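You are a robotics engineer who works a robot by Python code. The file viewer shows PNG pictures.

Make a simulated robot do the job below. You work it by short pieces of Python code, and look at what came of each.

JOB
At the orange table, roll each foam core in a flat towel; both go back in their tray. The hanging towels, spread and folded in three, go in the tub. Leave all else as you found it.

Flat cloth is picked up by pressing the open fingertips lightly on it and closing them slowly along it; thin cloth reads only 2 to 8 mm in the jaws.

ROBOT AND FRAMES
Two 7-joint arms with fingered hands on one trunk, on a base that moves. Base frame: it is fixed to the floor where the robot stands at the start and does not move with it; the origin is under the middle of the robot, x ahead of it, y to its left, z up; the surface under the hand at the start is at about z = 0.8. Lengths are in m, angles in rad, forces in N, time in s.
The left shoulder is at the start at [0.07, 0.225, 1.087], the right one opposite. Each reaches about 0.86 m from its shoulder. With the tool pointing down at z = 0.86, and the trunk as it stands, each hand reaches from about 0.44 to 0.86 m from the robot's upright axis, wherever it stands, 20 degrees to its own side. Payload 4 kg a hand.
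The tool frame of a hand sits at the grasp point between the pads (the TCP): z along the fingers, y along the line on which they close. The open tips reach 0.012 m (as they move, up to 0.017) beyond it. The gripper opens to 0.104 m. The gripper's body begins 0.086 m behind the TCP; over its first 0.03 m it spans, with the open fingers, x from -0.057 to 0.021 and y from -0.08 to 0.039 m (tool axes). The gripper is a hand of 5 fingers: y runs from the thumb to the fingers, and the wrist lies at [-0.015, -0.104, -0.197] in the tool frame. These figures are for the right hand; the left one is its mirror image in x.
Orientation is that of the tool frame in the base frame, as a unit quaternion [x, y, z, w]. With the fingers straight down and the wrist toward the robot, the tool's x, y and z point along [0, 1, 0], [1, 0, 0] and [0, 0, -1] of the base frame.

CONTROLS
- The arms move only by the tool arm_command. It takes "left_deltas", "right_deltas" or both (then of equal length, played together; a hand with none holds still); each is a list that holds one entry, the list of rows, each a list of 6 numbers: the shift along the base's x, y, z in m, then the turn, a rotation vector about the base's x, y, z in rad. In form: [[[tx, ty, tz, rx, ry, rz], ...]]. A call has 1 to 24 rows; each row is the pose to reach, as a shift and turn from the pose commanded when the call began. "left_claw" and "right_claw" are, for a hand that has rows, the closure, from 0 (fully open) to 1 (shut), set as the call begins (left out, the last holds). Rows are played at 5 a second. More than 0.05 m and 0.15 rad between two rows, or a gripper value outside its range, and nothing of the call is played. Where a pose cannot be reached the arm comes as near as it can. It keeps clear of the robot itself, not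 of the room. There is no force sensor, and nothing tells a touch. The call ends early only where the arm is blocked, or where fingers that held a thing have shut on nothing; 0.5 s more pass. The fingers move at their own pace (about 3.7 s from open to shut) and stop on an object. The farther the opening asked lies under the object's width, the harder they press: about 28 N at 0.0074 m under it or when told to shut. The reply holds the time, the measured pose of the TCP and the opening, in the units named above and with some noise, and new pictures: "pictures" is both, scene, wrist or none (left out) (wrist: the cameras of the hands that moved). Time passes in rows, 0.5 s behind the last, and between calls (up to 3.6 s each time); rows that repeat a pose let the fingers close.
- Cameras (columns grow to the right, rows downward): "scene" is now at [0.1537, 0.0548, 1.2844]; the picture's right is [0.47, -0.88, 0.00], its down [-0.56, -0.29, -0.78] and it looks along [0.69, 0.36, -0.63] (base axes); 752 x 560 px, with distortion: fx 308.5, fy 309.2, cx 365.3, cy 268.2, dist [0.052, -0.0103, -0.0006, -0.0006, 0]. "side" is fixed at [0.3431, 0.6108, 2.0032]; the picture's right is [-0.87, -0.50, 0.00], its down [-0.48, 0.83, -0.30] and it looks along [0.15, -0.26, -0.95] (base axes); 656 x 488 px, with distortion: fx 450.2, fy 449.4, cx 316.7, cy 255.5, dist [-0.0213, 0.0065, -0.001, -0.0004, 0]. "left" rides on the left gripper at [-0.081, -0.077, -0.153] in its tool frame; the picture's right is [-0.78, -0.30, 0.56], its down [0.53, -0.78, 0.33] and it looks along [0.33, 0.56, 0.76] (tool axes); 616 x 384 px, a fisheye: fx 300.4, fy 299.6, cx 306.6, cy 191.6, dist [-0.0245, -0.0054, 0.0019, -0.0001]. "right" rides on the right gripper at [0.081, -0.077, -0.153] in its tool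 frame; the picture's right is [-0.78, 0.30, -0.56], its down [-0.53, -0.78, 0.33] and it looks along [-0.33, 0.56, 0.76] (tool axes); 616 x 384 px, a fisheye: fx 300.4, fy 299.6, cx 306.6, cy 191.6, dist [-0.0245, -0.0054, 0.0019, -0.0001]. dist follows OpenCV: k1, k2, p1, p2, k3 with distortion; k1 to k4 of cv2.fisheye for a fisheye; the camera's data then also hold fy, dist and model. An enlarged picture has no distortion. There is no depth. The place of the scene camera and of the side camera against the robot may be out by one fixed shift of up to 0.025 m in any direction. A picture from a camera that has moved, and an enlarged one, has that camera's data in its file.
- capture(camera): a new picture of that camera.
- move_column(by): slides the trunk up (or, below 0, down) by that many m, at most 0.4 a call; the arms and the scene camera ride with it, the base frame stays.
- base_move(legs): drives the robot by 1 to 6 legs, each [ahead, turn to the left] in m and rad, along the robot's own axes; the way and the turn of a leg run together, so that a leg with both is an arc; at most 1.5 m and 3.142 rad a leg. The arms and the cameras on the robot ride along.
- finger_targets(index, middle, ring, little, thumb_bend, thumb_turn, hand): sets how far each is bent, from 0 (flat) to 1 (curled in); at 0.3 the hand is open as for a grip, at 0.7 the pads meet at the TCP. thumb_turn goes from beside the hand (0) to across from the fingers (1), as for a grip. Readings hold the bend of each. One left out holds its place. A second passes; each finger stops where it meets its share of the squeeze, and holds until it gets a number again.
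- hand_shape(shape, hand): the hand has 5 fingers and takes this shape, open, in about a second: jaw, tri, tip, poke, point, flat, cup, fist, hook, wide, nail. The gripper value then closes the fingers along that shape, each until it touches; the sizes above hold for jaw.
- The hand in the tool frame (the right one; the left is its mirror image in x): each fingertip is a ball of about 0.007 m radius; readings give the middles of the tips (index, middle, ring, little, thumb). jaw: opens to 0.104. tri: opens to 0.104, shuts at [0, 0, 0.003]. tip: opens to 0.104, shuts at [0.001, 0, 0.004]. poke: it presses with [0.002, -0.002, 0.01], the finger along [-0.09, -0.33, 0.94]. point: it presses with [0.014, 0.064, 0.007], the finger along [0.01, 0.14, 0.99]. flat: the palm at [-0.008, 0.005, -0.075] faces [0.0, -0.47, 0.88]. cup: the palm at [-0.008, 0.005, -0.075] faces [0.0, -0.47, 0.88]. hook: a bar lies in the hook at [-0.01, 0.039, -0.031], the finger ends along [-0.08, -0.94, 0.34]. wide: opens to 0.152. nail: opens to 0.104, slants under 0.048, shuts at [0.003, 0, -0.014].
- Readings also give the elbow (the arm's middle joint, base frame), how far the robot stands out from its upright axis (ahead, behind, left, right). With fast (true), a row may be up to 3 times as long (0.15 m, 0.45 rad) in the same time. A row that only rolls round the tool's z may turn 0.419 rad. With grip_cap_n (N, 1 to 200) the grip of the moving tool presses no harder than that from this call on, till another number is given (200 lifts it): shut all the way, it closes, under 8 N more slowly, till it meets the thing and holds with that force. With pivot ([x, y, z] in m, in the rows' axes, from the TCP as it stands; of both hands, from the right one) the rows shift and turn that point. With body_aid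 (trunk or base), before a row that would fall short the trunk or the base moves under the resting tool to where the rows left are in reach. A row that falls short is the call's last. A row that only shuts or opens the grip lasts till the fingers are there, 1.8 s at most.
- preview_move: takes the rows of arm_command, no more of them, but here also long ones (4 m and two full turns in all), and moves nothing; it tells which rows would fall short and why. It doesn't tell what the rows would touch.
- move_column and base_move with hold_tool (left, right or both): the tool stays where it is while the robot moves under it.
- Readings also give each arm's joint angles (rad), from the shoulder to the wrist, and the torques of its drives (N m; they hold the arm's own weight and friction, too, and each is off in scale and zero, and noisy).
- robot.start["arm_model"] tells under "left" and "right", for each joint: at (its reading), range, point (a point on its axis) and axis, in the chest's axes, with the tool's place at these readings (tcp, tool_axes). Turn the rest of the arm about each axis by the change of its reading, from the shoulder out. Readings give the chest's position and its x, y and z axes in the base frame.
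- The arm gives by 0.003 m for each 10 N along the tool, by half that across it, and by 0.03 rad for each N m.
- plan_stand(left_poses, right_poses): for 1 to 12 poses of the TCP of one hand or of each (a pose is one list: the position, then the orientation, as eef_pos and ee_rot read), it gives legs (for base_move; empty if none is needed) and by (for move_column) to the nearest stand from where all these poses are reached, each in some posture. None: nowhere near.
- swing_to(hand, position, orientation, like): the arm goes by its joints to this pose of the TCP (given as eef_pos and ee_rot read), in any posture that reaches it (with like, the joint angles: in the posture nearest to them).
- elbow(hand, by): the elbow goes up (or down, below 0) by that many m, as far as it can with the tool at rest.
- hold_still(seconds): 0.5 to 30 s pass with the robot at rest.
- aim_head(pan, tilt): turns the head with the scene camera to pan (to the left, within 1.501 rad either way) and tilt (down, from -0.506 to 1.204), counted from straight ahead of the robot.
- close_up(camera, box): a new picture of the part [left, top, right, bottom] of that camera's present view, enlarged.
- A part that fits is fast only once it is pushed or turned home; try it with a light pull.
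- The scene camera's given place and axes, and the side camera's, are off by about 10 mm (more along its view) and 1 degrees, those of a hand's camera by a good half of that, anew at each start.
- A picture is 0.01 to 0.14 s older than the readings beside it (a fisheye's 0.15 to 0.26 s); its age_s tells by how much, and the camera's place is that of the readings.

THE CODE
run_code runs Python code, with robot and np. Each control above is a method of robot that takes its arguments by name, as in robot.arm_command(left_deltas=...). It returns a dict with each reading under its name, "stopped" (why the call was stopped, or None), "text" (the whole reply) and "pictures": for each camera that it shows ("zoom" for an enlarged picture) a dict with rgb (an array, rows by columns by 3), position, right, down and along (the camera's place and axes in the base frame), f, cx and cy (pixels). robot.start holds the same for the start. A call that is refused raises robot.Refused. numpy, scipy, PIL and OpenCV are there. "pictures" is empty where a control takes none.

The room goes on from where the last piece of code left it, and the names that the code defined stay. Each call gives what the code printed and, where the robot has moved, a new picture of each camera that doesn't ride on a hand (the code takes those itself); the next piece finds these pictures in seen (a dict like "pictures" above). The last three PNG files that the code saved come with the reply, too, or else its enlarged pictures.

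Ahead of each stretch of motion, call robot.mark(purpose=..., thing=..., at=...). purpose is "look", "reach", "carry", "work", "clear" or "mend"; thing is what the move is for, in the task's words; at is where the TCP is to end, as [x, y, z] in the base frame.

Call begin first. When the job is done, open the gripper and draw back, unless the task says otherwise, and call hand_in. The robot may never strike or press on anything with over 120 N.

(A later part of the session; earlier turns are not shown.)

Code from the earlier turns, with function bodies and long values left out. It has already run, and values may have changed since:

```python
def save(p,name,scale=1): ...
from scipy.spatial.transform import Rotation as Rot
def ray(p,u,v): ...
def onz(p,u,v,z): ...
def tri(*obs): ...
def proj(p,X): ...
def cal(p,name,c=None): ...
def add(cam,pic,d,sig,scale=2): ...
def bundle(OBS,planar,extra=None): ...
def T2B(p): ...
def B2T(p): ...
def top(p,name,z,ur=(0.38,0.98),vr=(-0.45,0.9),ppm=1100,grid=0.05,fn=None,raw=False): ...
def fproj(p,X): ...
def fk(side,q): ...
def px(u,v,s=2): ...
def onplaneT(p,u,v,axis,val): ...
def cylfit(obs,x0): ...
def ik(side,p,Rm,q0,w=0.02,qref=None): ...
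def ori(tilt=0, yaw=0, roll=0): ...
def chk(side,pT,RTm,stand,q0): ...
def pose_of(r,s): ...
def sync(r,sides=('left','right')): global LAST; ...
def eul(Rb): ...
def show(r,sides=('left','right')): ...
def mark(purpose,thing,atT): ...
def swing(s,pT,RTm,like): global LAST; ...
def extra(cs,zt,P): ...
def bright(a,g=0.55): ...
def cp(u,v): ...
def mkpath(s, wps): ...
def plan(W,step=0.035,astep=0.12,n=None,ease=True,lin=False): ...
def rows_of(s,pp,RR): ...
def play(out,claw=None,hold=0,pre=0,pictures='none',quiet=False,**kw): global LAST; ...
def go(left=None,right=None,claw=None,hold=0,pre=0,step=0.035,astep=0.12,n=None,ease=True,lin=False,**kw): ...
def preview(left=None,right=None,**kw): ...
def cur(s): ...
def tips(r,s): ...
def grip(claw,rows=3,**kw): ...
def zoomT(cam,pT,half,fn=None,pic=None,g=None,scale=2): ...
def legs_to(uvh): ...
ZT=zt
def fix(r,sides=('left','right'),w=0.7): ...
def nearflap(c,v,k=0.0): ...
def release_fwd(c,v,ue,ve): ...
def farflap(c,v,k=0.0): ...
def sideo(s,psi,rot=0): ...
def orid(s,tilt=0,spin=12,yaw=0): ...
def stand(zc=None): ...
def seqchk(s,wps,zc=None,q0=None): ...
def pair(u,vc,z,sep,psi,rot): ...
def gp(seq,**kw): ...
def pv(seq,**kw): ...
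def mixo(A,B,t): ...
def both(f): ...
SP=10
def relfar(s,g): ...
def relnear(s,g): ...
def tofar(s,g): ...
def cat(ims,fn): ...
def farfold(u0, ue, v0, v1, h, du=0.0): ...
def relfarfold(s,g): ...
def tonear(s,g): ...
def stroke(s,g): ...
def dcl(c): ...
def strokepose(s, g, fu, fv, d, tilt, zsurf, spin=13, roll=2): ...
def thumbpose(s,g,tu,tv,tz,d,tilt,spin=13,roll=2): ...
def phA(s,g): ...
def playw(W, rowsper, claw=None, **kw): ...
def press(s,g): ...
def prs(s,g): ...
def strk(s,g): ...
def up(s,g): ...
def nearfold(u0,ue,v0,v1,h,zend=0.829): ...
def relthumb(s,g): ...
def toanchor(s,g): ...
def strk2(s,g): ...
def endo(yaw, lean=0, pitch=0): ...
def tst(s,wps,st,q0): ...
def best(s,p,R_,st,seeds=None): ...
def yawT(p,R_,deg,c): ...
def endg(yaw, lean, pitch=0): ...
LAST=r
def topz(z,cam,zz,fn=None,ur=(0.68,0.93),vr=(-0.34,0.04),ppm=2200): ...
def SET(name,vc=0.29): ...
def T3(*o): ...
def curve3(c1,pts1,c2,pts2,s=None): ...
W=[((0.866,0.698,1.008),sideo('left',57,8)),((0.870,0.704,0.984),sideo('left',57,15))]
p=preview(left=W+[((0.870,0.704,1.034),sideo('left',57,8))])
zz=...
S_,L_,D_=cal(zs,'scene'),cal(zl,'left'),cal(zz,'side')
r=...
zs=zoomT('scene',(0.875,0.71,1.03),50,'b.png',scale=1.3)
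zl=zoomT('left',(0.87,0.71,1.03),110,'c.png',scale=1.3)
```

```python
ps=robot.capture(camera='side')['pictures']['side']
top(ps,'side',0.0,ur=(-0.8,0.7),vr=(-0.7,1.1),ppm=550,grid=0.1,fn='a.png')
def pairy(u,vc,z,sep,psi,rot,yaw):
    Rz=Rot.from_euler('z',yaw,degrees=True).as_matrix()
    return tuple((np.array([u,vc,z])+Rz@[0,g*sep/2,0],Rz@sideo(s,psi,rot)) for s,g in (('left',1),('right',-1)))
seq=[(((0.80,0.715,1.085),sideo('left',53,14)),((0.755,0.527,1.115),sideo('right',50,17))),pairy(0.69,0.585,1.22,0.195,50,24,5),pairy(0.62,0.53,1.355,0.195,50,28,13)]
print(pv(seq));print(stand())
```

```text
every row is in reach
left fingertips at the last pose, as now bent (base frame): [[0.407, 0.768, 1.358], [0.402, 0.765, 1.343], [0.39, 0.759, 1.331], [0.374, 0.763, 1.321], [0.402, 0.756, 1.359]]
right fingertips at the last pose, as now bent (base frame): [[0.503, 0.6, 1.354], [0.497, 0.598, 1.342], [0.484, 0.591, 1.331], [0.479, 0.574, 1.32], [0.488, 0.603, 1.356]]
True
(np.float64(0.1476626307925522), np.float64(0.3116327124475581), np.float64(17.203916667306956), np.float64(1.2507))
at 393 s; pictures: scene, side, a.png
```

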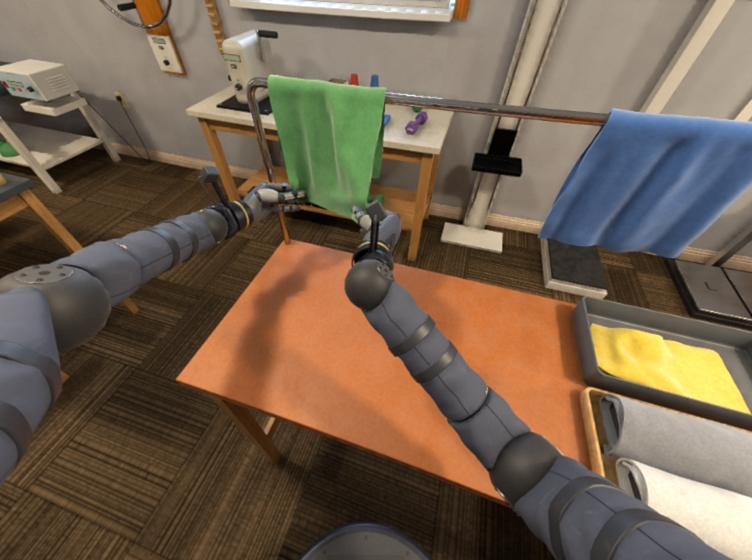

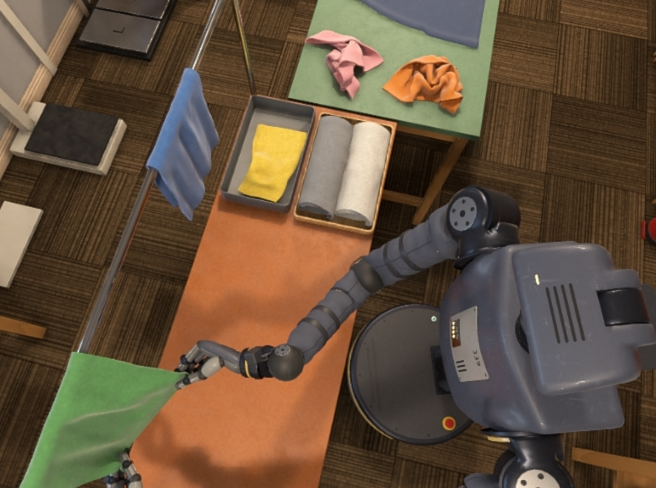

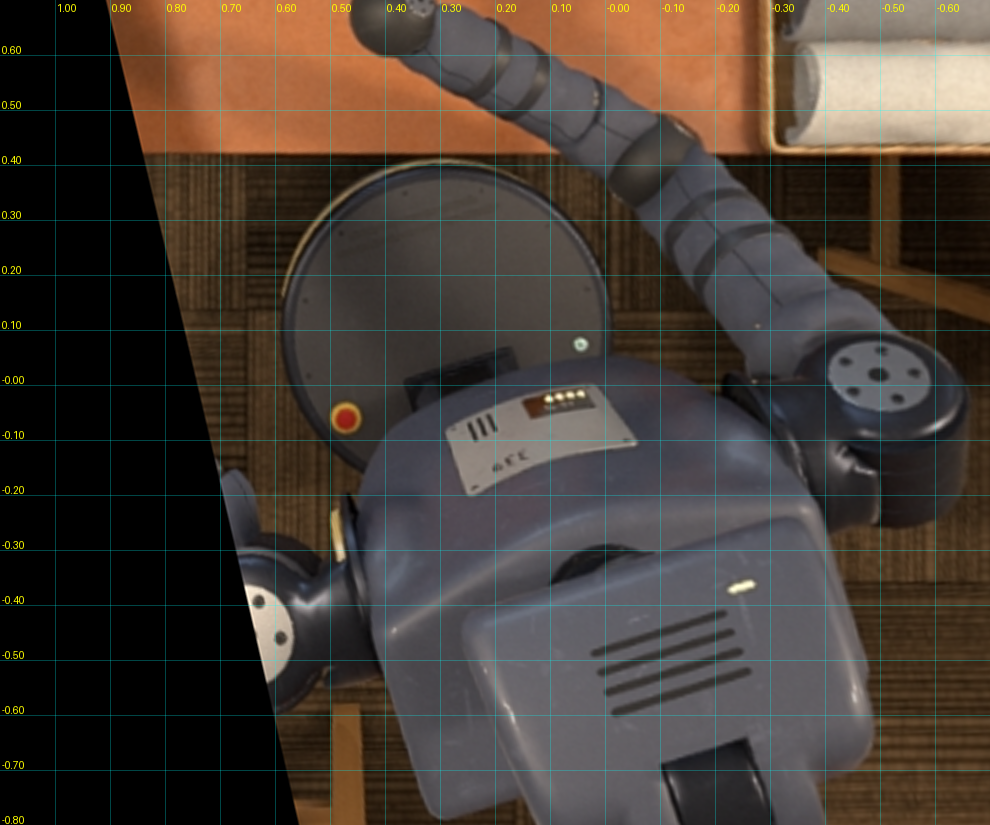

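```python
mark('carry','green towel',(0.62,0.53,1.355))
r=gp(seq,step=0.03,hold=1)
zoomT('side',(0.7,0.55,1.2),150,'a.png',scale=1)
```

```text
note: ["left joints allow a turn about the tool's z of: [1.396, -1.745]", "right joints allow a turn about the tool's z of: [0.175, -6.283]"]
rows 18
t 396.9 stopped None chest [0.0551, 0.3403, 1.2493]
  left T [0.5982 0.6245 1.3553] tilt/yaw/roll [-49.8 102.7 -62. ] err [ 0.0001 -0.0005  0.0003] open 0.0 
    q [2.445, 1.131, -1.874, 2.176, 1.361, -0.972, 2.583] tq [9.23, -6.1, 5.96, -3.77, -0.75, 0.75, -0.06] elbowT [0.16 0.86 1.37]
  right T [0.642  0.4344 1.3547] tilt/yaw/roll [-50.2 -77.1  61.9] err [ 0.0001 -0.0006 -0.0003] open 0.0 
    q [1.487, 0.349, -0.752, 2.176, 0.724, -2.011, 2.695] tq [12.93, -0.45, 4.15, -0.54, -0.86, 0.4, -0.03] elbowT [0.61 0.12 1.24]
at 399 s; pictures: scene, side, a.png
```

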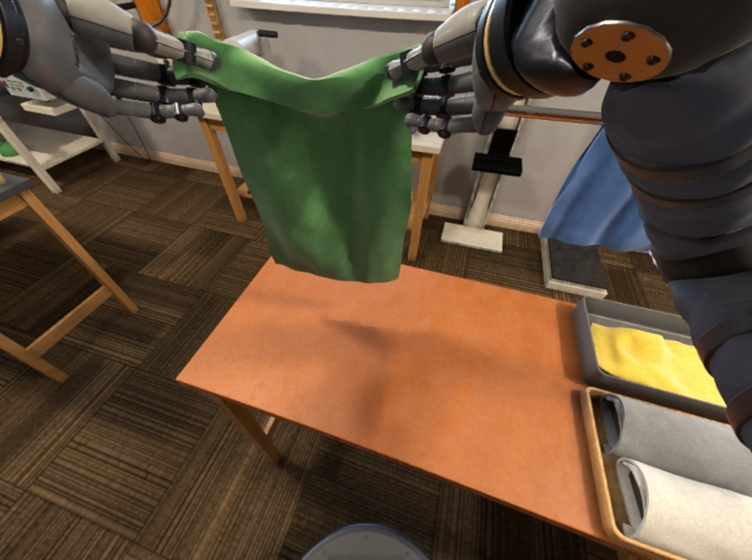

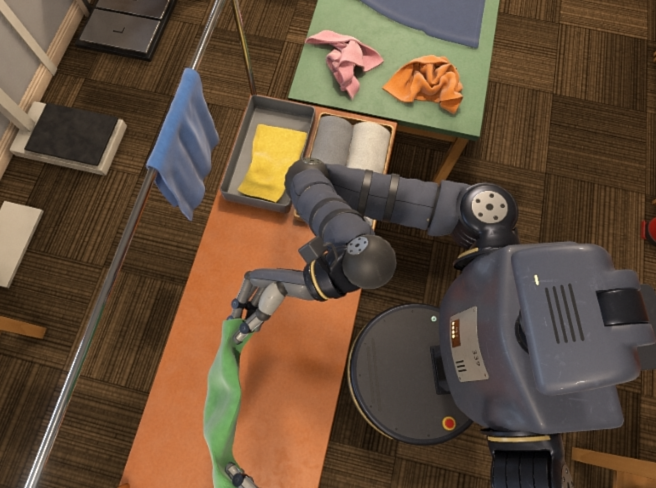

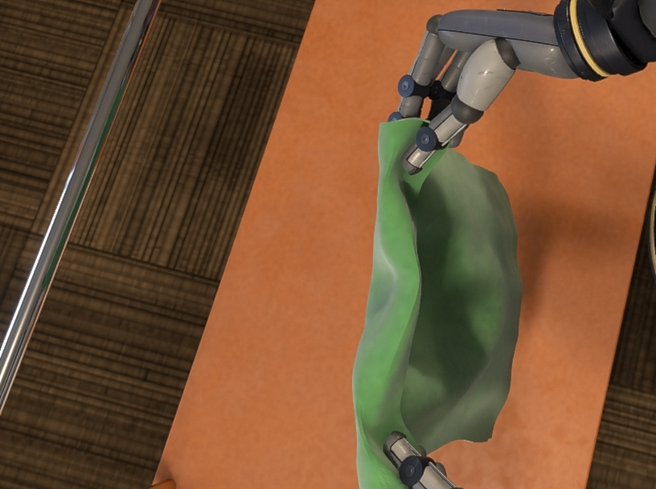

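```python
mark('carry','green towel',(0.66,0.27,1.355))
r=robot.base_move(legs=[[-0.26,0.0],[0.0,float(np.radians(-49.2))],[0.258,float(np.radians(36))]])
print(r['stopped']);sync(r);print(stand());show(r,['left','right'])
```

```text
None
(np.float64(0.15154504567770377), np.float64(0.18225243244067468), np.float64(6.890676354952141), np.float64(1.2509))
t 405.6 stopped None chest [0.0949, 0.2172, 1.2509]
  left T [0.6522 0.4068 1.3554] tilt/yaw/roll [-49.8  92.1 -62.1] err [0. 0. 0.] open 0.0 
    q [2.461, 1.133, -1.897, 2.18, 1.361, -0.962, 2.587] tq [9.4, -6.55, 6.04, -3.68, -0.69, 0.67, -0.03] elbowT [0.27 0.71 1.37]
  right T [0.66   0.2119 1.3551] tilt/yaw/roll [-50.3 -88.1  62. ] err [0. 0. 0.] open 0.0 
    q [1.484, 0.347, -0.752, 2.178, 0.719, -2.011, 2.697] tq [13.14, -0.07, 4.12, -0.94, -0.8, 0.37, -0.04] elbowT [ 0.57 -0.1   1.24]
at 406 s; pictures: scene, side
```

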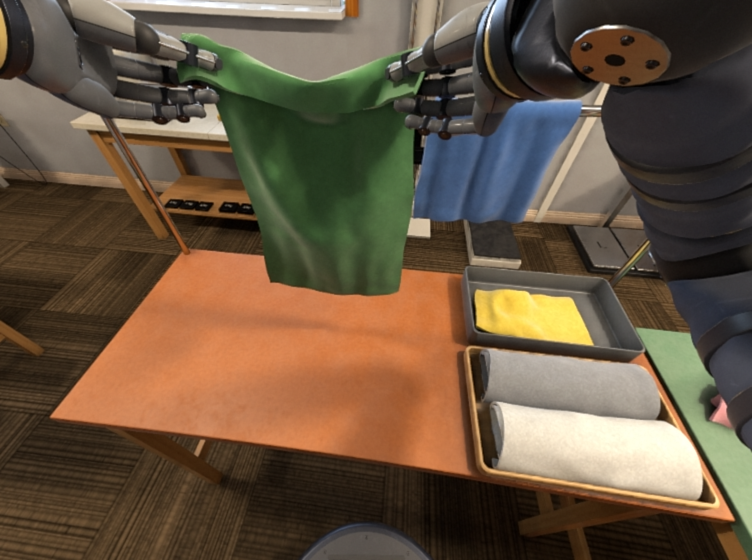

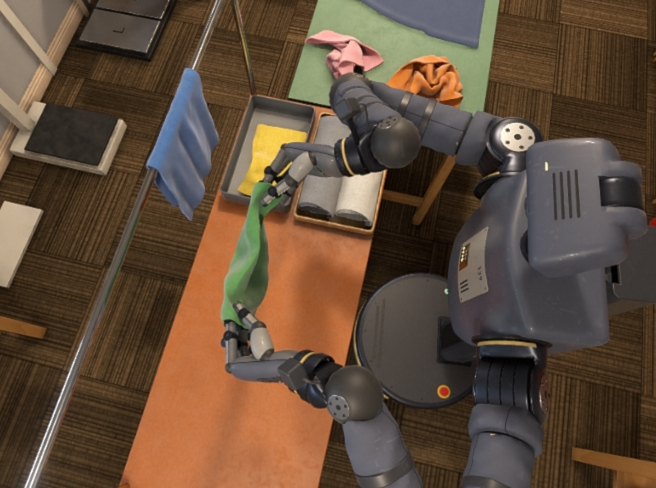

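```python
sc=seen['scene'];top(sc,'scene',0.862,ur=(0.40,0.98),vr=(-0.40,0.2),ppm=1300,grid=0.05,fn='a.png')
st=stand()
for vc in (0.29,0.31,0.33):
    for t in (0,10):
        print(vc,t,[round(float(best(s,(0.874,vc+g*0.105,0.815),orid(s,t,10),st)[0]),2) for s,g in (('left',1),('right',-1))])
for h in (-12,-15,-18):
    print(h,[round(float(best(s,p,R_,(st[0],st[1],h,st[3]))[0]),2) for s,p,R_ in SET('tub')])
zs=zoomT('scene',(0.66,0.31,1.0),100,'b.png',scale=1.3)
zz=zoomT('side',(0.66,0.31,1.15),90,'c.png',scale=1.3)
```

```text
0.29 0 [0.34, 0.55]
0.29 10 [0.59, 0.63]
0.31 0 [0.33, 0.49]
0.31 10 [0.59, 0.57]
0.33 0 [0.31, 0.42]
0.33 10 [0.57, 0.51]
-12 [0.22, 0.17, 0.72, 0.51]
-15 [0.31, 0.28, 0.64, 0.38]
-18 [0.39, 0.38, 0.54, 0.19]
at 409 s; pictures: a.png, b.png, c.png
```

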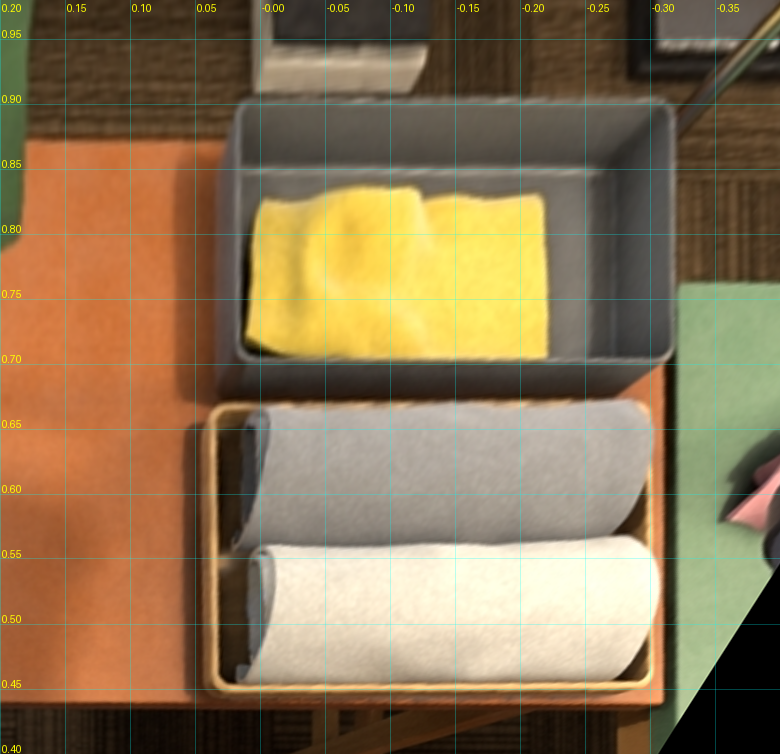

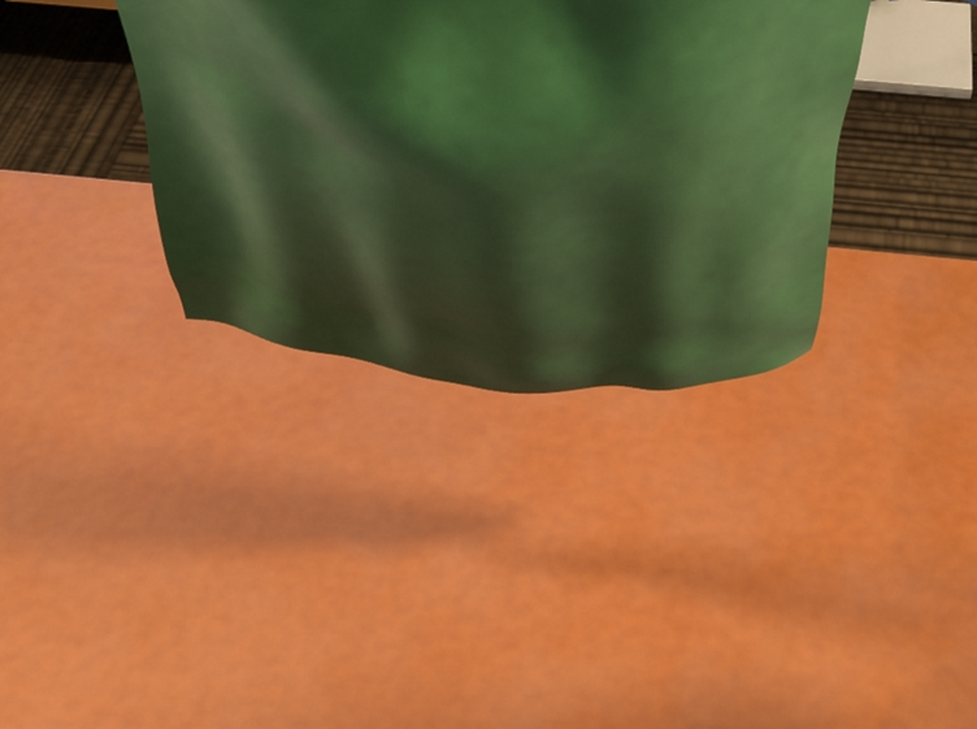

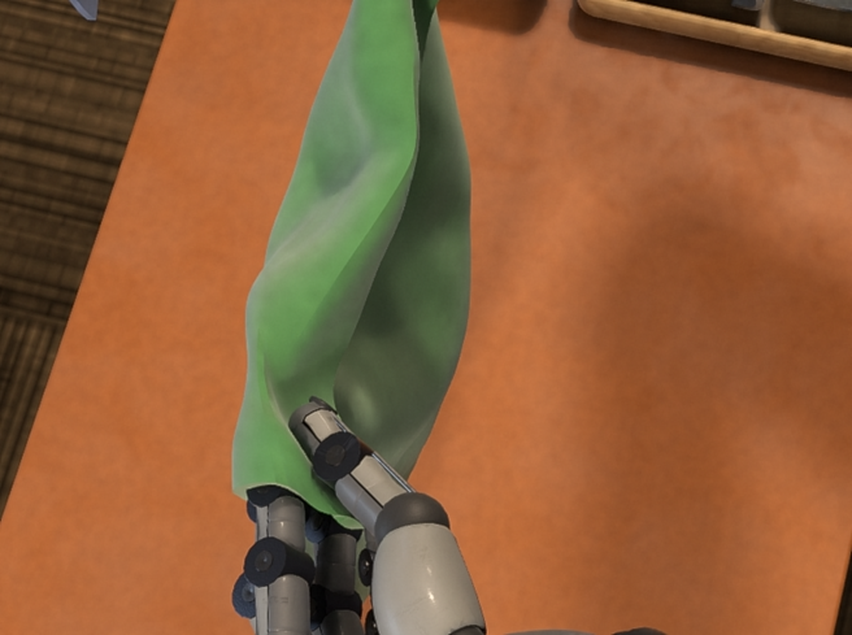

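```python
S_=cal(zs,'scene')
for p in ((186,319),(530,392),(812,350)): print([onplaneT(S_,p[0]/1.3,p[1]/1.3,2,z).round(3) for z in (0.95,0.965)])
VC=0.325;SEP=0.202
s1=[pair(0.77,VC,1.262,SEP,50,33),pair(0.876,VC,1.21,SEP,50,35)]
s2=[pair(0.846,VC,1.166,SEP,50,38),pair(0.66,VC,0.995,SEP,50,48),pair(0.54,VC,0.89,SEP,50,53),pair(0.49,VC,0.849,SEP,50,55)]
print(pv(s1+s2))
```

```text
[array([0.709, 0.456, 0.95 ]), array([0.697, 0.448, 0.965])]
[array([0.689, 0.303, 0.95 ]), array([0.678, 0.3  , 0.965])]
[array([0.726, 0.19 , 0.95 ]), array([0.713, 0.19 , 0.965])]
every row is in reach
left fingertips at the last pose, as now bent (base frame): [[0.359, 0.546, 0.848], [0.348, 0.543, 0.837], [0.331, 0.538, 0.833], [0.313, 0.545, 0.83], [0.352, 0.536, 0.853]]
right fingertips at the last pose, as now bent (base frame): [[0.415, 0.353, 0.844], [0.404, 0.351, 0.836], [0.387, 0.347, 0.834], [0.374, 0.331, 0.829], [0.403, 0.358, 0.851]]
True
at 409 s; pictures: scene, side
```

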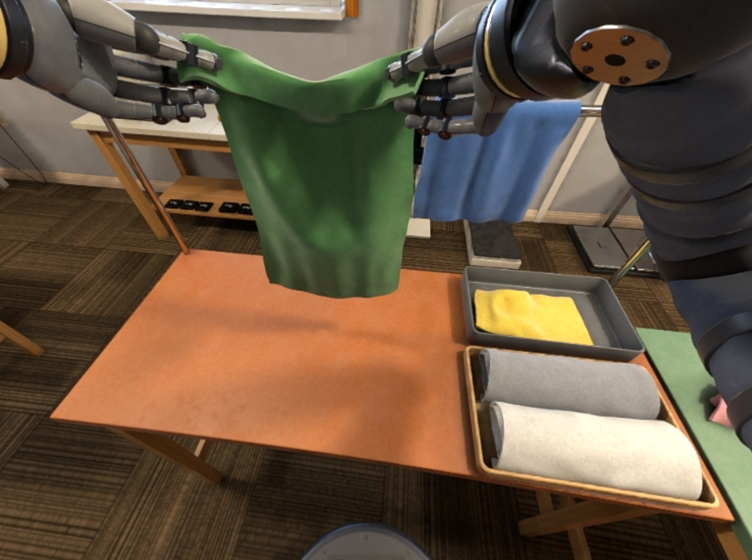

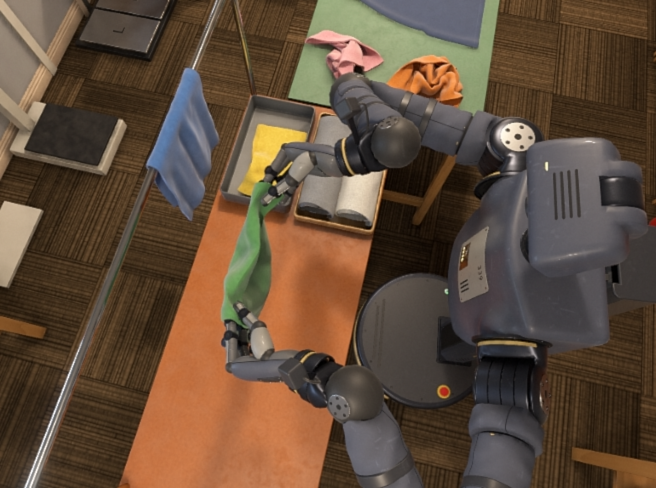

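```python
mark('carry','green towel',(0.868,VC,1.21))
s1=[pair(0.77,VC,1.265,SEP,50,33),pair(0.870,VC,1.208,SEP,50,35)]
r=gp(s1,step=0.03,hold=1)
if not r['stopped']:
    mark('work','green towel',(0.49,VC,0.849))
    r=gp([pair(0.842,VC,1.164,SEP,50,38),pair(0.66,VC,0.995,SEP,50,48)],step=0.03)
top(robot.capture(camera='scene')['pictures']['scene'],'scene',0.803,ur=(0.40,0.98),vr=(0.0,0.65),ppm=1300,grid=0.05,fn='a.png')
```

```text
note: ["left joints allow a turn about the tool's z of: [2.443, -1.396]", "right joints allow a turn about the tool's z of: [1.92, -6.283]"]
rows 12
t 411.3 stopped None chest [0.0952, 0.2174, 1.2507]
  left T [0.8702 0.4259 1.2079] tilt/yaw/roll [-50.4  90.  -55. ] err [ 0.0002 -0.0001 -0.0001] open 0.0 
    q [1.957, 0.723, -1.99, 1.426, 1.496, -0.531, 2.194] tq [17.68, -1.93, 7.11, -2.17, -0.31, 1.01, 0.03] elbowT [0.41 0.65 1.34]
  right T [0.8704 0.2241 1.2073] tilt/yaw/roll [-49.9 -89.8  54.9] err [ 0.0004  0.0001 -0.0007] open 0.0 
    q [1.257, 0.358, -0.909, 1.567, 0.536, -1.377, 2.456] tq [17.29, 0.95, 5.54, 3.13, -0.73, 0.54, -0.04] elbowT [ 0.56 -0.1   1.16]
note: ["left joints allow a turn about the tool's z of: [0.873, -2.269]", "right joints allow a turn about the tool's z of: [1.047, -4.363]"]
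rows 13
t 414.7 stopped None chest [0.0953, 0.2176, 1.2512]
  left T [0.6602 0.4261 0.995 ] tilt/yaw/roll [-49.6  89.9 -42.2] err [0.0002 0.0001 0.    ] open 0.0 
    q [1.59, 1.15, -1.984, 2.124, 0.71, -0.661, 2.784] tq [11.91, -0.4, 6.37, 0.69, -0.32, 0.49, -0.07] elbowT [0.31 0.72 1.25]
  right T [0.66   0.2236 0.9947] tilt/yaw/roll [-50.  -89.9  42. ] err [-0.     -0.0004 -0.0003] open 0.0 
    q [0.599, 0.424, -0.942, 2.171, 0.199, -1.607, 2.686] tq [11.04, -0.51, 3.49, 4.1, -0.5, 0.35, -0.08] elbowT [ 0.44 -0.13  1.  ]
at 415 s; pictures: scene, side, a.png
```

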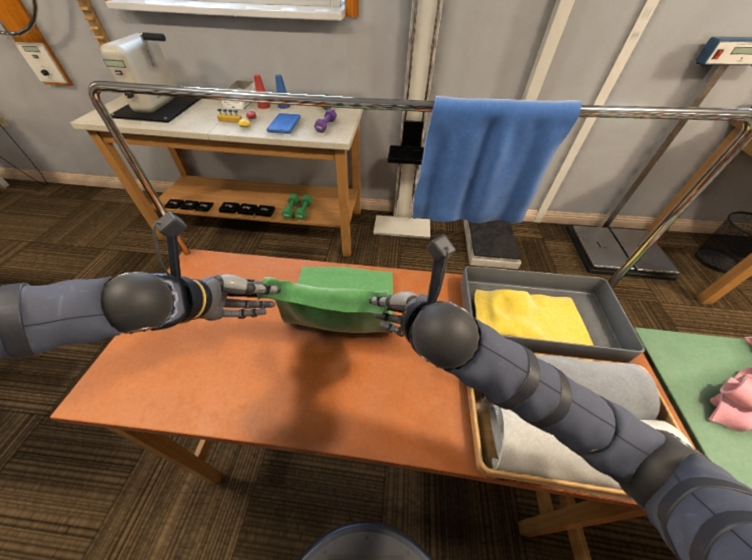

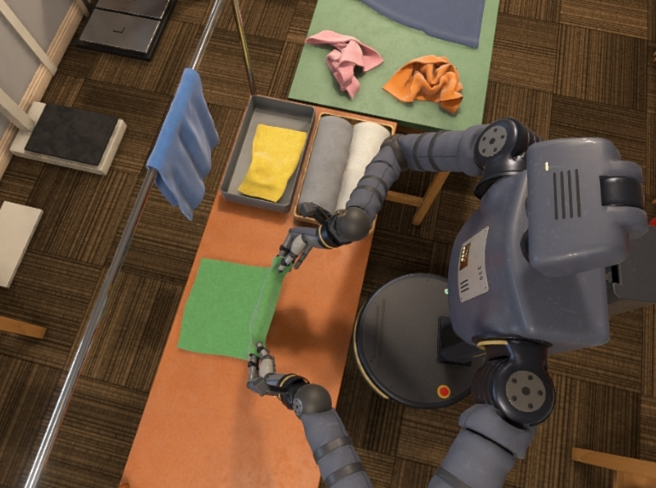

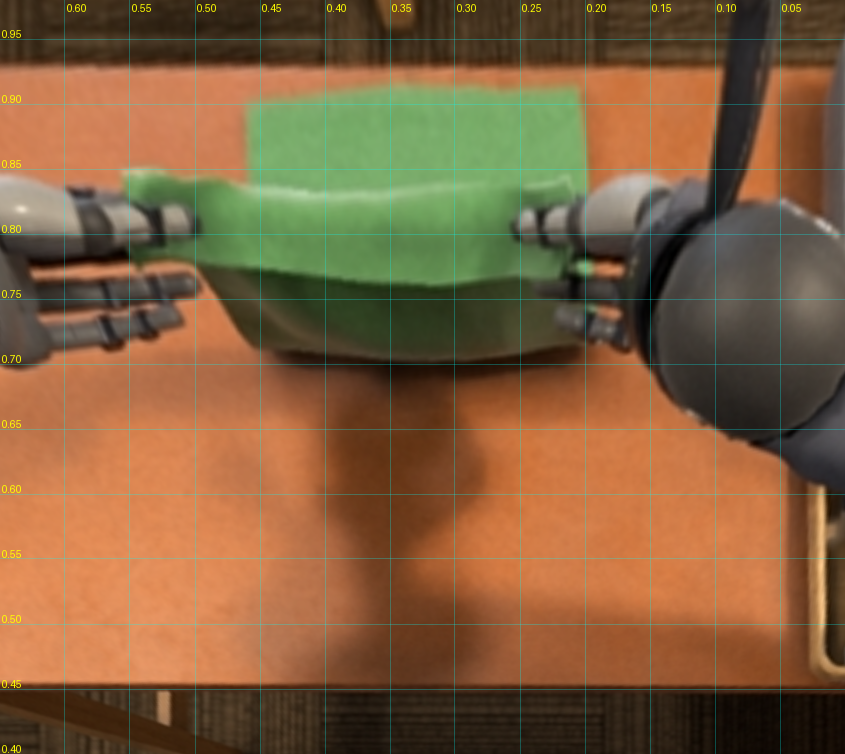

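```python
s3=[pair(0.545,VC,0.893,SEP,50,53),pair(0.488,VC,0.849,SEP,50,55)]
r=gp(s3,step=0.025)
top(robot.capture(camera='scene')['pictures']['scene'],'scene',0.803,ur=(0.40,0.98),vr=(0.0,0.65),ppm=1300,grid=0.05,fn='a.png')
zz=zoomT('side',(0.68,VC,0.81),125);top(zz,'side',0.803,(0.40,0.98),(0.0,0.65),1300,0.05,'b.png')
```

```text
note: ["left joints allow a turn about the tool's z of: [0.873, -2.618]", "right joints allow a turn about the tool's z of: [1.396, -6.283]"]
rows 12
t 418.0 stopped None chest [0.095, 0.2177, 1.2508]
  left T [0.4886 0.4261 0.8489] tilt/yaw/roll [-50.   90.1 -35.3] err [ 0.0006  0.0001 -0.0001] open 0.0 
    q [0.583, 1.33, -1.534, 2.274, 0.051, -0.654, 3.004] tq [6.0, 7.49, 3.71, 4.35, -0.26, 0.17, -0.07] elbowT [0.21 0.73 1.17]
  right T [0.4878 0.2246 0.8487] tilt/yaw/roll [-50.  -89.8  35.1] err [-0.0002  0.0006 -0.0003] open 0.0 
    q [-0.094, 0.374, -0.991, 2.236, -0.328, -1.401, 2.648] tq [2.0, -0.06, 0.1, 6.67, -0.49, 0.34, -0.06] elbowT [ 0.24 -0.14  0.94]
at 418 s; pictures: scene, side, a.png, b.png
```

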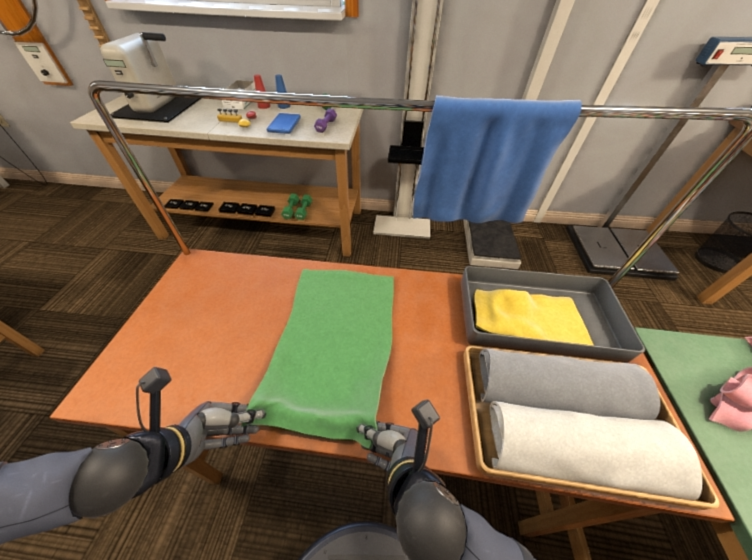

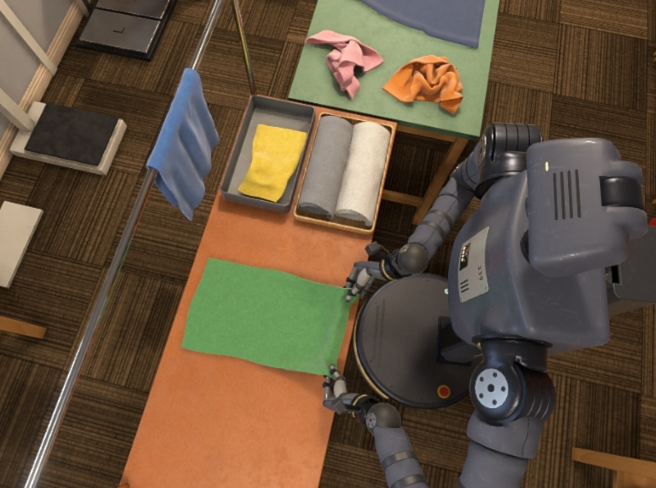

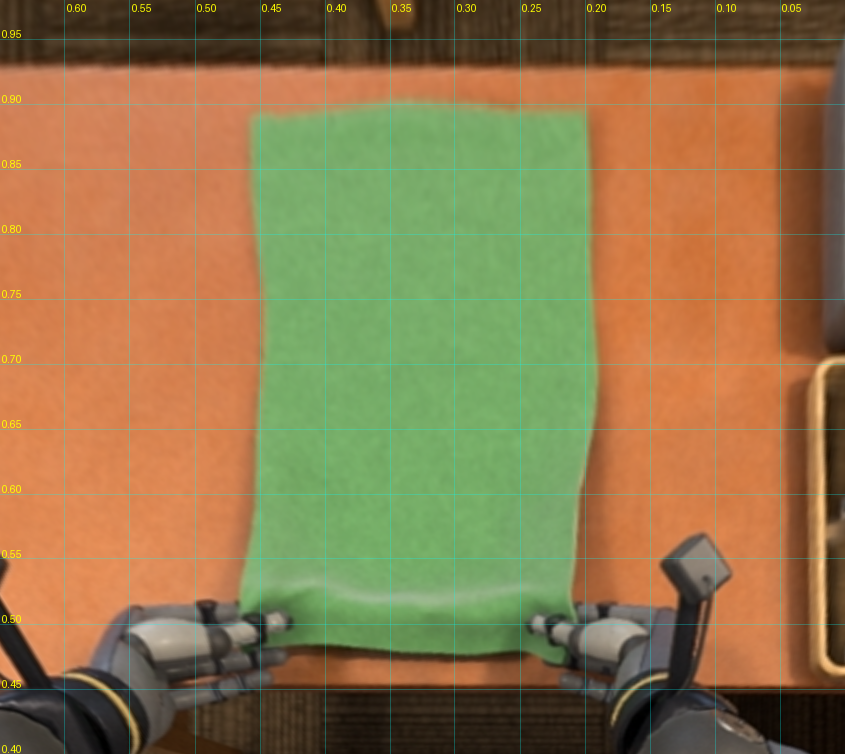

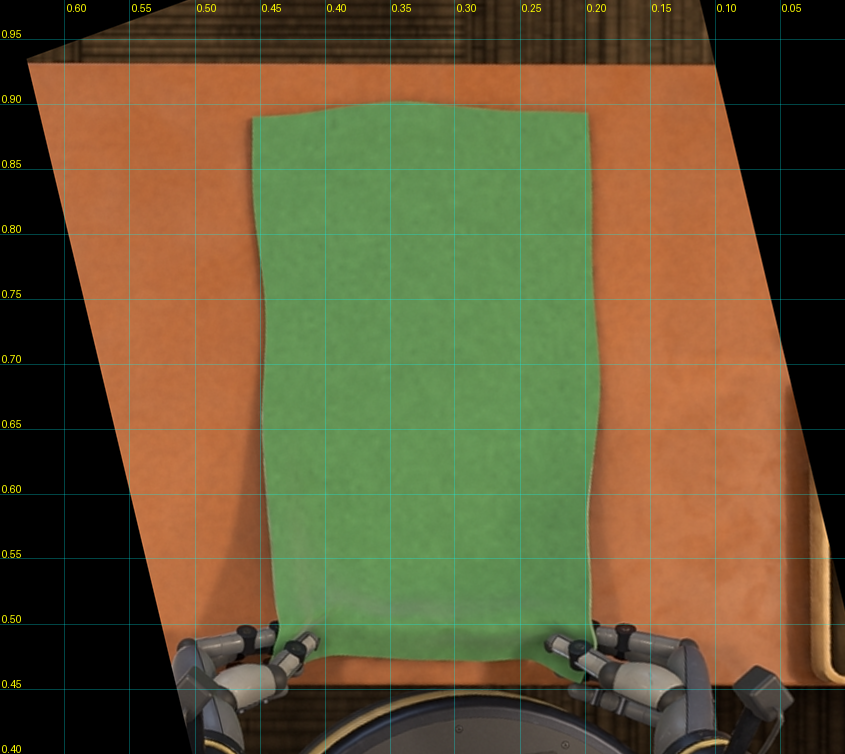

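```python
hs=0.105;vt=0.327
def relnear(s,g):
    p,R_=cur(s)
    return [((p[0]+0.001,p[1]+g*0.030,p[2]+0.002),R_),((p[0]+0.004,p[1]+g*0.052,p[2]+0.008),R_)]
def tofar(s,g,ue=0.868):
    p,R_=cur(s);E=orid(s,4,SP)
    return [((p[0]+0.075,vt+g*(hs+0.062),0.895),mixo(R_,E,0.25)),((0.71,vt+g*(hs+0.03),0.90),mixo(R_,E,0.8)),((ue-0.018,vt+g*hs,0.86),E),((ue,vt+g*hs,0.833),E)]
p=preview(**both(lambda s,g:relnear(s,g)+tofar(s,g)+[((0.871,vt+g*hs,0.812),orid(s,4,SP))]))
if 'every row' in p['text']:
    W=both(relnear)
    mark('clear','green towel, near corners',W['right'][-1][0])
    r=go(**W,claw={'left':0.72,'right':0.72},pre=3,n=3,ease=False)
    if not r['stopped']:
        mark('reach','green towel, far edge',(0.87,vt-hs,0.8125))
        r=go(**both(tofar),step=0.04,astep=0.135,pictures='wrist')
        zd=zoomT('side',(0.68,VC,0.80),125)
        top(zd,'side',ZT+0.003,ur=(0.40,0.95),vr=(0.1,0.6),ppm=1600,grid=0.02,fn='t.png')
        i1=top(r['pictures']['left'],'left',ZT+0.0035,ur=(0.80,0.94),vr=(0.33,0.50),ppm=4000,grid=0.01)
        i2=top(r['pictures']['right'],'right',ZT+0.0035,ur=(0.80,0.94),vr=(0.15,0.32),ppm=4000,grid=0.01)
        cat([i1,i2],'w.png')
        print(tips(r,'left').round(3));print(tips(r,'right').round(3))
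```

```text
every row is in reach
left fingertips at the last pose, as now bent (base frame): [[0.721, 0.653, 0.808], [0.72, 0.669, 0.807], [0.713, 0.685, 0.811], [0.713, 0.699, 0.825], [0.707, 0.656, 0.808]]
right fingertips at the last pose, as now bent (base frame): [[0.78, 0.461, 0.807], [0.786, 0.448, 0.806], [0.786, 0.431, 0.811], [0.795, 0.418, 0.825], [0.769, 0.45, 0.807]]
note: ["left joints allow a turn about the tool's z of: [0.175, -2.618]", "right joints allow a turn about the tool's z of: [1.396, -4.363]"]
rows 6
t 420.5 stopped None chest [0.0952, 0.2173, 1.2504]
  left T [0.4927 0.4783 0.8567] tilt/yaw/roll [-50.1  90.  -35.1] err [ 0.0007  0.0003 -0.0003] open 0.0288 
    q [0.618, 1.461, -1.524, 2.215, 0.166, -0.468, 2.913] tq [5.52, 9.46, 4.43, 3.74, -0.33, 0.23, 0.01] elbowT [0.19 0.74 1.2 ]
  right T [0.4923 0.1717 0.8568] tilt/yaw/roll [-49.9 -89.6  35. ] err [ 0.0003 -0.0003 -0.0002] open 0.0291 
    q [-0.138, 0.541, -0.902, 2.344, -0.232, -1.349, 2.653] tq [1.56, 1.51, 1.2, 6.8, -0.55, 0.25, -0.12] elbowT [ 0.24 -0.19  0.96]
note: ["left joints allow a turn about the tool's z of: [0.0, 0.0]", "right joints allow a turn about the tool's z of: [0.698, -0.873]"]
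rows 17
t 424.4 stopped None chest [0.0953, 0.2175, 1.2509]
  left T [0.8685 0.432  0.8335] tilt/yaw/roll [  3.8 -10.1   0.8] err [ 0.0005 -0.      0.0005] open 0.0288 
    q [1.23, 0.356, -1.689, 0.791, 1.236, -0.492, 0.361] tq [19.78, 1.27, 4.42, 0.39, -0.16, 0.86, 0.03] elbowT [0.48 0.54 1.14]
  right T [0.8689 0.2223 0.8332] tilt/yaw/roll [ 3.6 10.2 -0.8] err [0.0009 0.0003 0.0002] open 0.0291 
    q [1.018, 0.108, -1.204, 0.848, 0.442, -0.883, 0.846] tq [17.35, -0.49, 3.32, 3.96, -0.52, 0.31, 0.03] elbowT [ 0.53 -0.02  1.08]
[[0.889 0.422 0.831]
 [0.892 0.439 0.831]
 [0.895 0.456 0.835]
 [0.899 0.468 0.848]
 [0.847 0.436 0.829]]
[[0.89  0.232 0.831]
 [0.893 0.215 0.831]
 [0.895 0.199 0.835]
 [0.899 0.184 0.847]
 [0.846 0.218 0.829]]
at 424 s; pictures: scene, side, t.png, w.png
```

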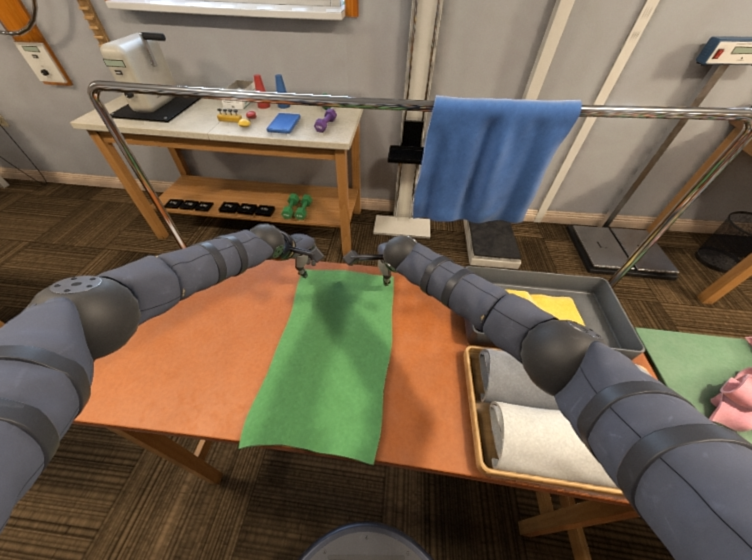

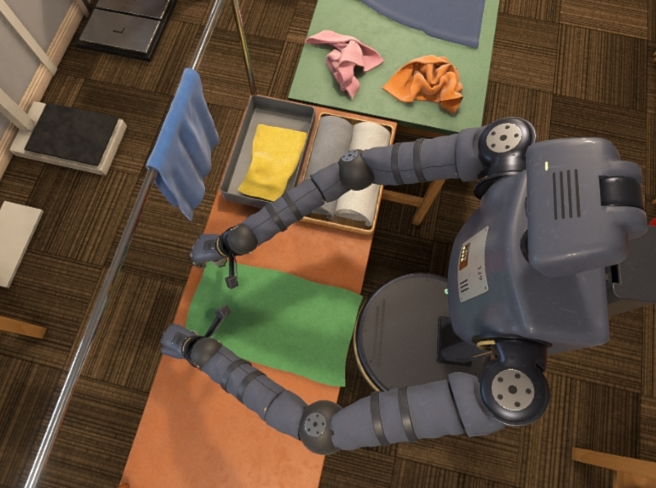

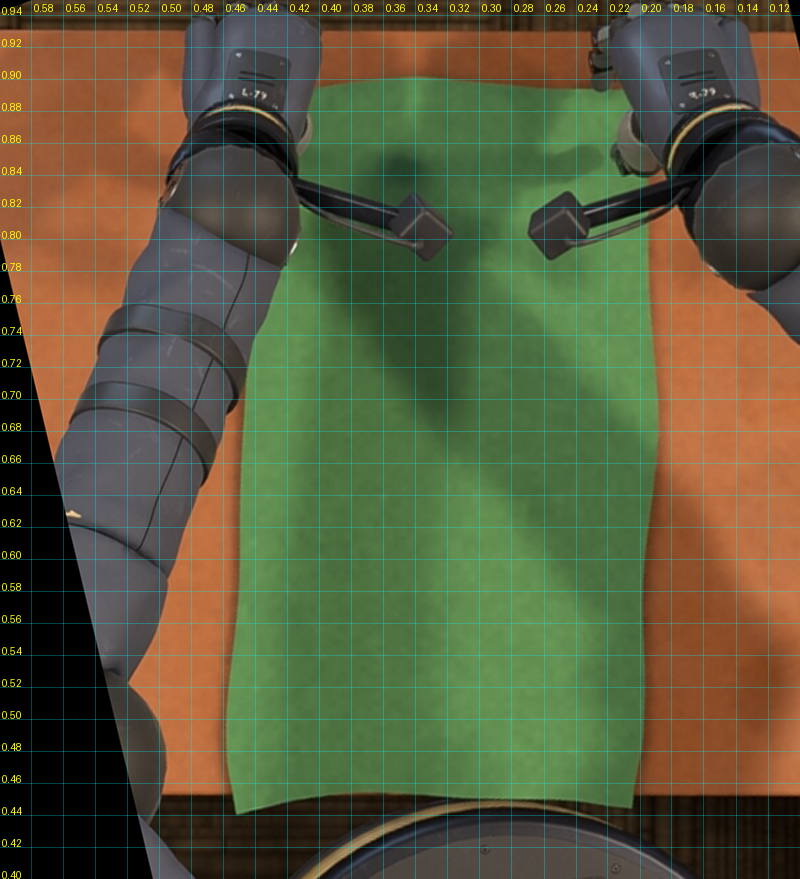

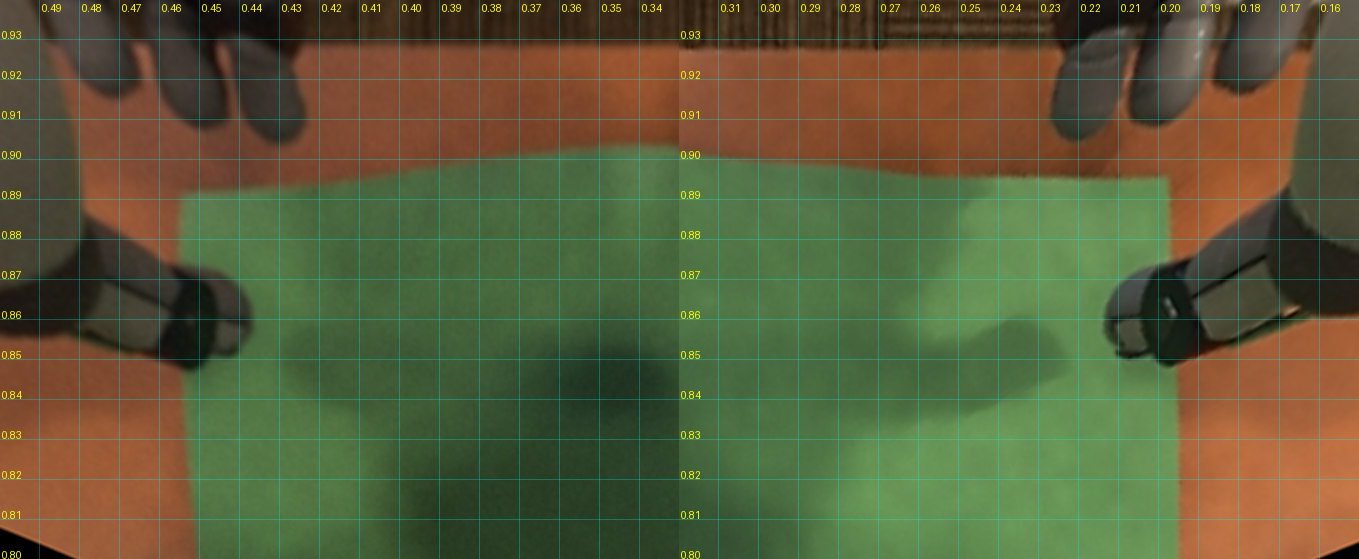

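```python
fix(LAST)
uf={'left':0.8705,'right':0.873};vt=0.3265;hs=0.104
W=both(lambda s,g:[((uf[s],vt+g*hs,ZT+0.012),orid(s,1,SP))])
p=preview(**W)
if 'every row' in p['text']:
    r=go(**W,n=3,ease=False)
    print(tips(r,'left').round(4));print(tips(r,'right').round(4))
    if not r['stopped']:
        r=go(**both(lambda s,g:[((uf[s],vt+g*(hs+0.002),ZT+0.0115),orid(s,1,SP))]),claw={'left':1,'right':1},n=6,hold=1,ease=False,lin=True,pictures='wrist',grip_cap_n=12)
        zl=zoomT('left',(uf['left'],vt+hs,0.815),70,'a.png',scale=1,g=1.4)
        zr=zoomT('right',(uf['right'],vt-hs,0.815),70,'b.png',scale=1,g=1.4)
        zd=zoomT('side',(0.68,VC,0.80),125)
        top(zd,'side',ZT+0.003,ur=(0.40,0.95),vr=(0.1,0.6),ppm=1600,grid=0.02,fn='t.png')
```

```text
every row is in reach
left fingertips at the last pose, as now bent (base frame): [[0.739, 0.652, 0.808], [0.737, 0.669, 0.808], [0.735, 0.686, 0.812], [0.736, 0.7, 0.825], [0.695, 0.653, 0.809]]
right fingertips at the last pose, as now bent (base frame): [[0.794, 0.471, 0.808], [0.801, 0.456, 0.809], [0.808, 0.442, 0.813], [0.817, 0.428, 0.825], [0.756, 0.446, 0.809]]
note: ["left joints allow a turn about the tool's z of: [0.0, 0.0]", "right joints allow a turn about the tool's z of: [0.524, -0.524]"]
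rows 3
t 425.5 stopped None chest [0.0942, 0.2169, 1.2511]
  left T [0.8701 0.4305 0.8141] tilt/yaw/roll [  1.2 -10.    0. ] err [-0.0004 -0.      0.0017] open 0.0291 
    q [1.187, 0.267, -1.627, 0.606, 1.389, -0.517, 0.141] tq [18.09, 0.38, 2.99, 0.49, -0.15, 0.4, 0.01] elbowT [0.48 0.52 1.13]
  right T [0.8719 0.2228 0.8143] tilt/yaw/roll [ 1.1 10.3 -0.4] err [-0.0011  0.0003  0.0019] open 0.0295 
    q [1.026, 0.04, -1.189, 0.681, 0.508, -0.82, 0.757] tq [16.39, -0.9, 2.11, 3.52, -0.31, 0.17, 0.07] elbowT [0.53 0.01 1.09]
[[0.8905 0.4204 0.8103]
 [0.8938 0.4373 0.8109]
 [0.8969 0.4545 0.8145]
 [0.9008 0.4671 0.8266]
 [0.8487 0.434  0.8105]]
[[0.8925 0.2328 0.8114]
 [0.896  0.2158 0.8106]
 [0.898  0.1999 0.8154]
 [0.9025 0.1846 0.8263]
 [0.8489 0.2184 0.8114]]
note: ["left joints allow a turn about the tool's z of: [0.0, 0.0]", "right joints allow a turn about the tool's z of: [0.524, -0.524]"]
rows 7
t 428.7 stopped None chest [0.0937, 0.2165, 1.2509]
  left T [0.8701 0.4302 0.8143] tilt/yaw/roll [  1.2 -10.1  -0.1] err [-0.0004 -0.0023  0.0024] open 0.0 
    q [1.185, 0.265, -1.621, 0.6, 1.395, -0.517, 0.129] tq [17.31, 1.9, 2.83, -1.11, -0.31, 0.34, -0.18] elbowT [0.49 0.52 1.13]
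  right T [0.8724 0.2229 0.8163] tilt/yaw/roll [ 1.4 10.3 -0.1] err [-0.0006  0.0024  0.0044] open 0.0 
    q [1.026, 0.044, -1.187, 0.689, 0.506, -0.819, 0.761] tq [14.32, 0.12, 1.45, 1.69, -0.36, -0.38, -0.2] elbowT [0.53 0.   1.09]
at 429 s; pictures: scene, side, a.png, b.png, t.png
```

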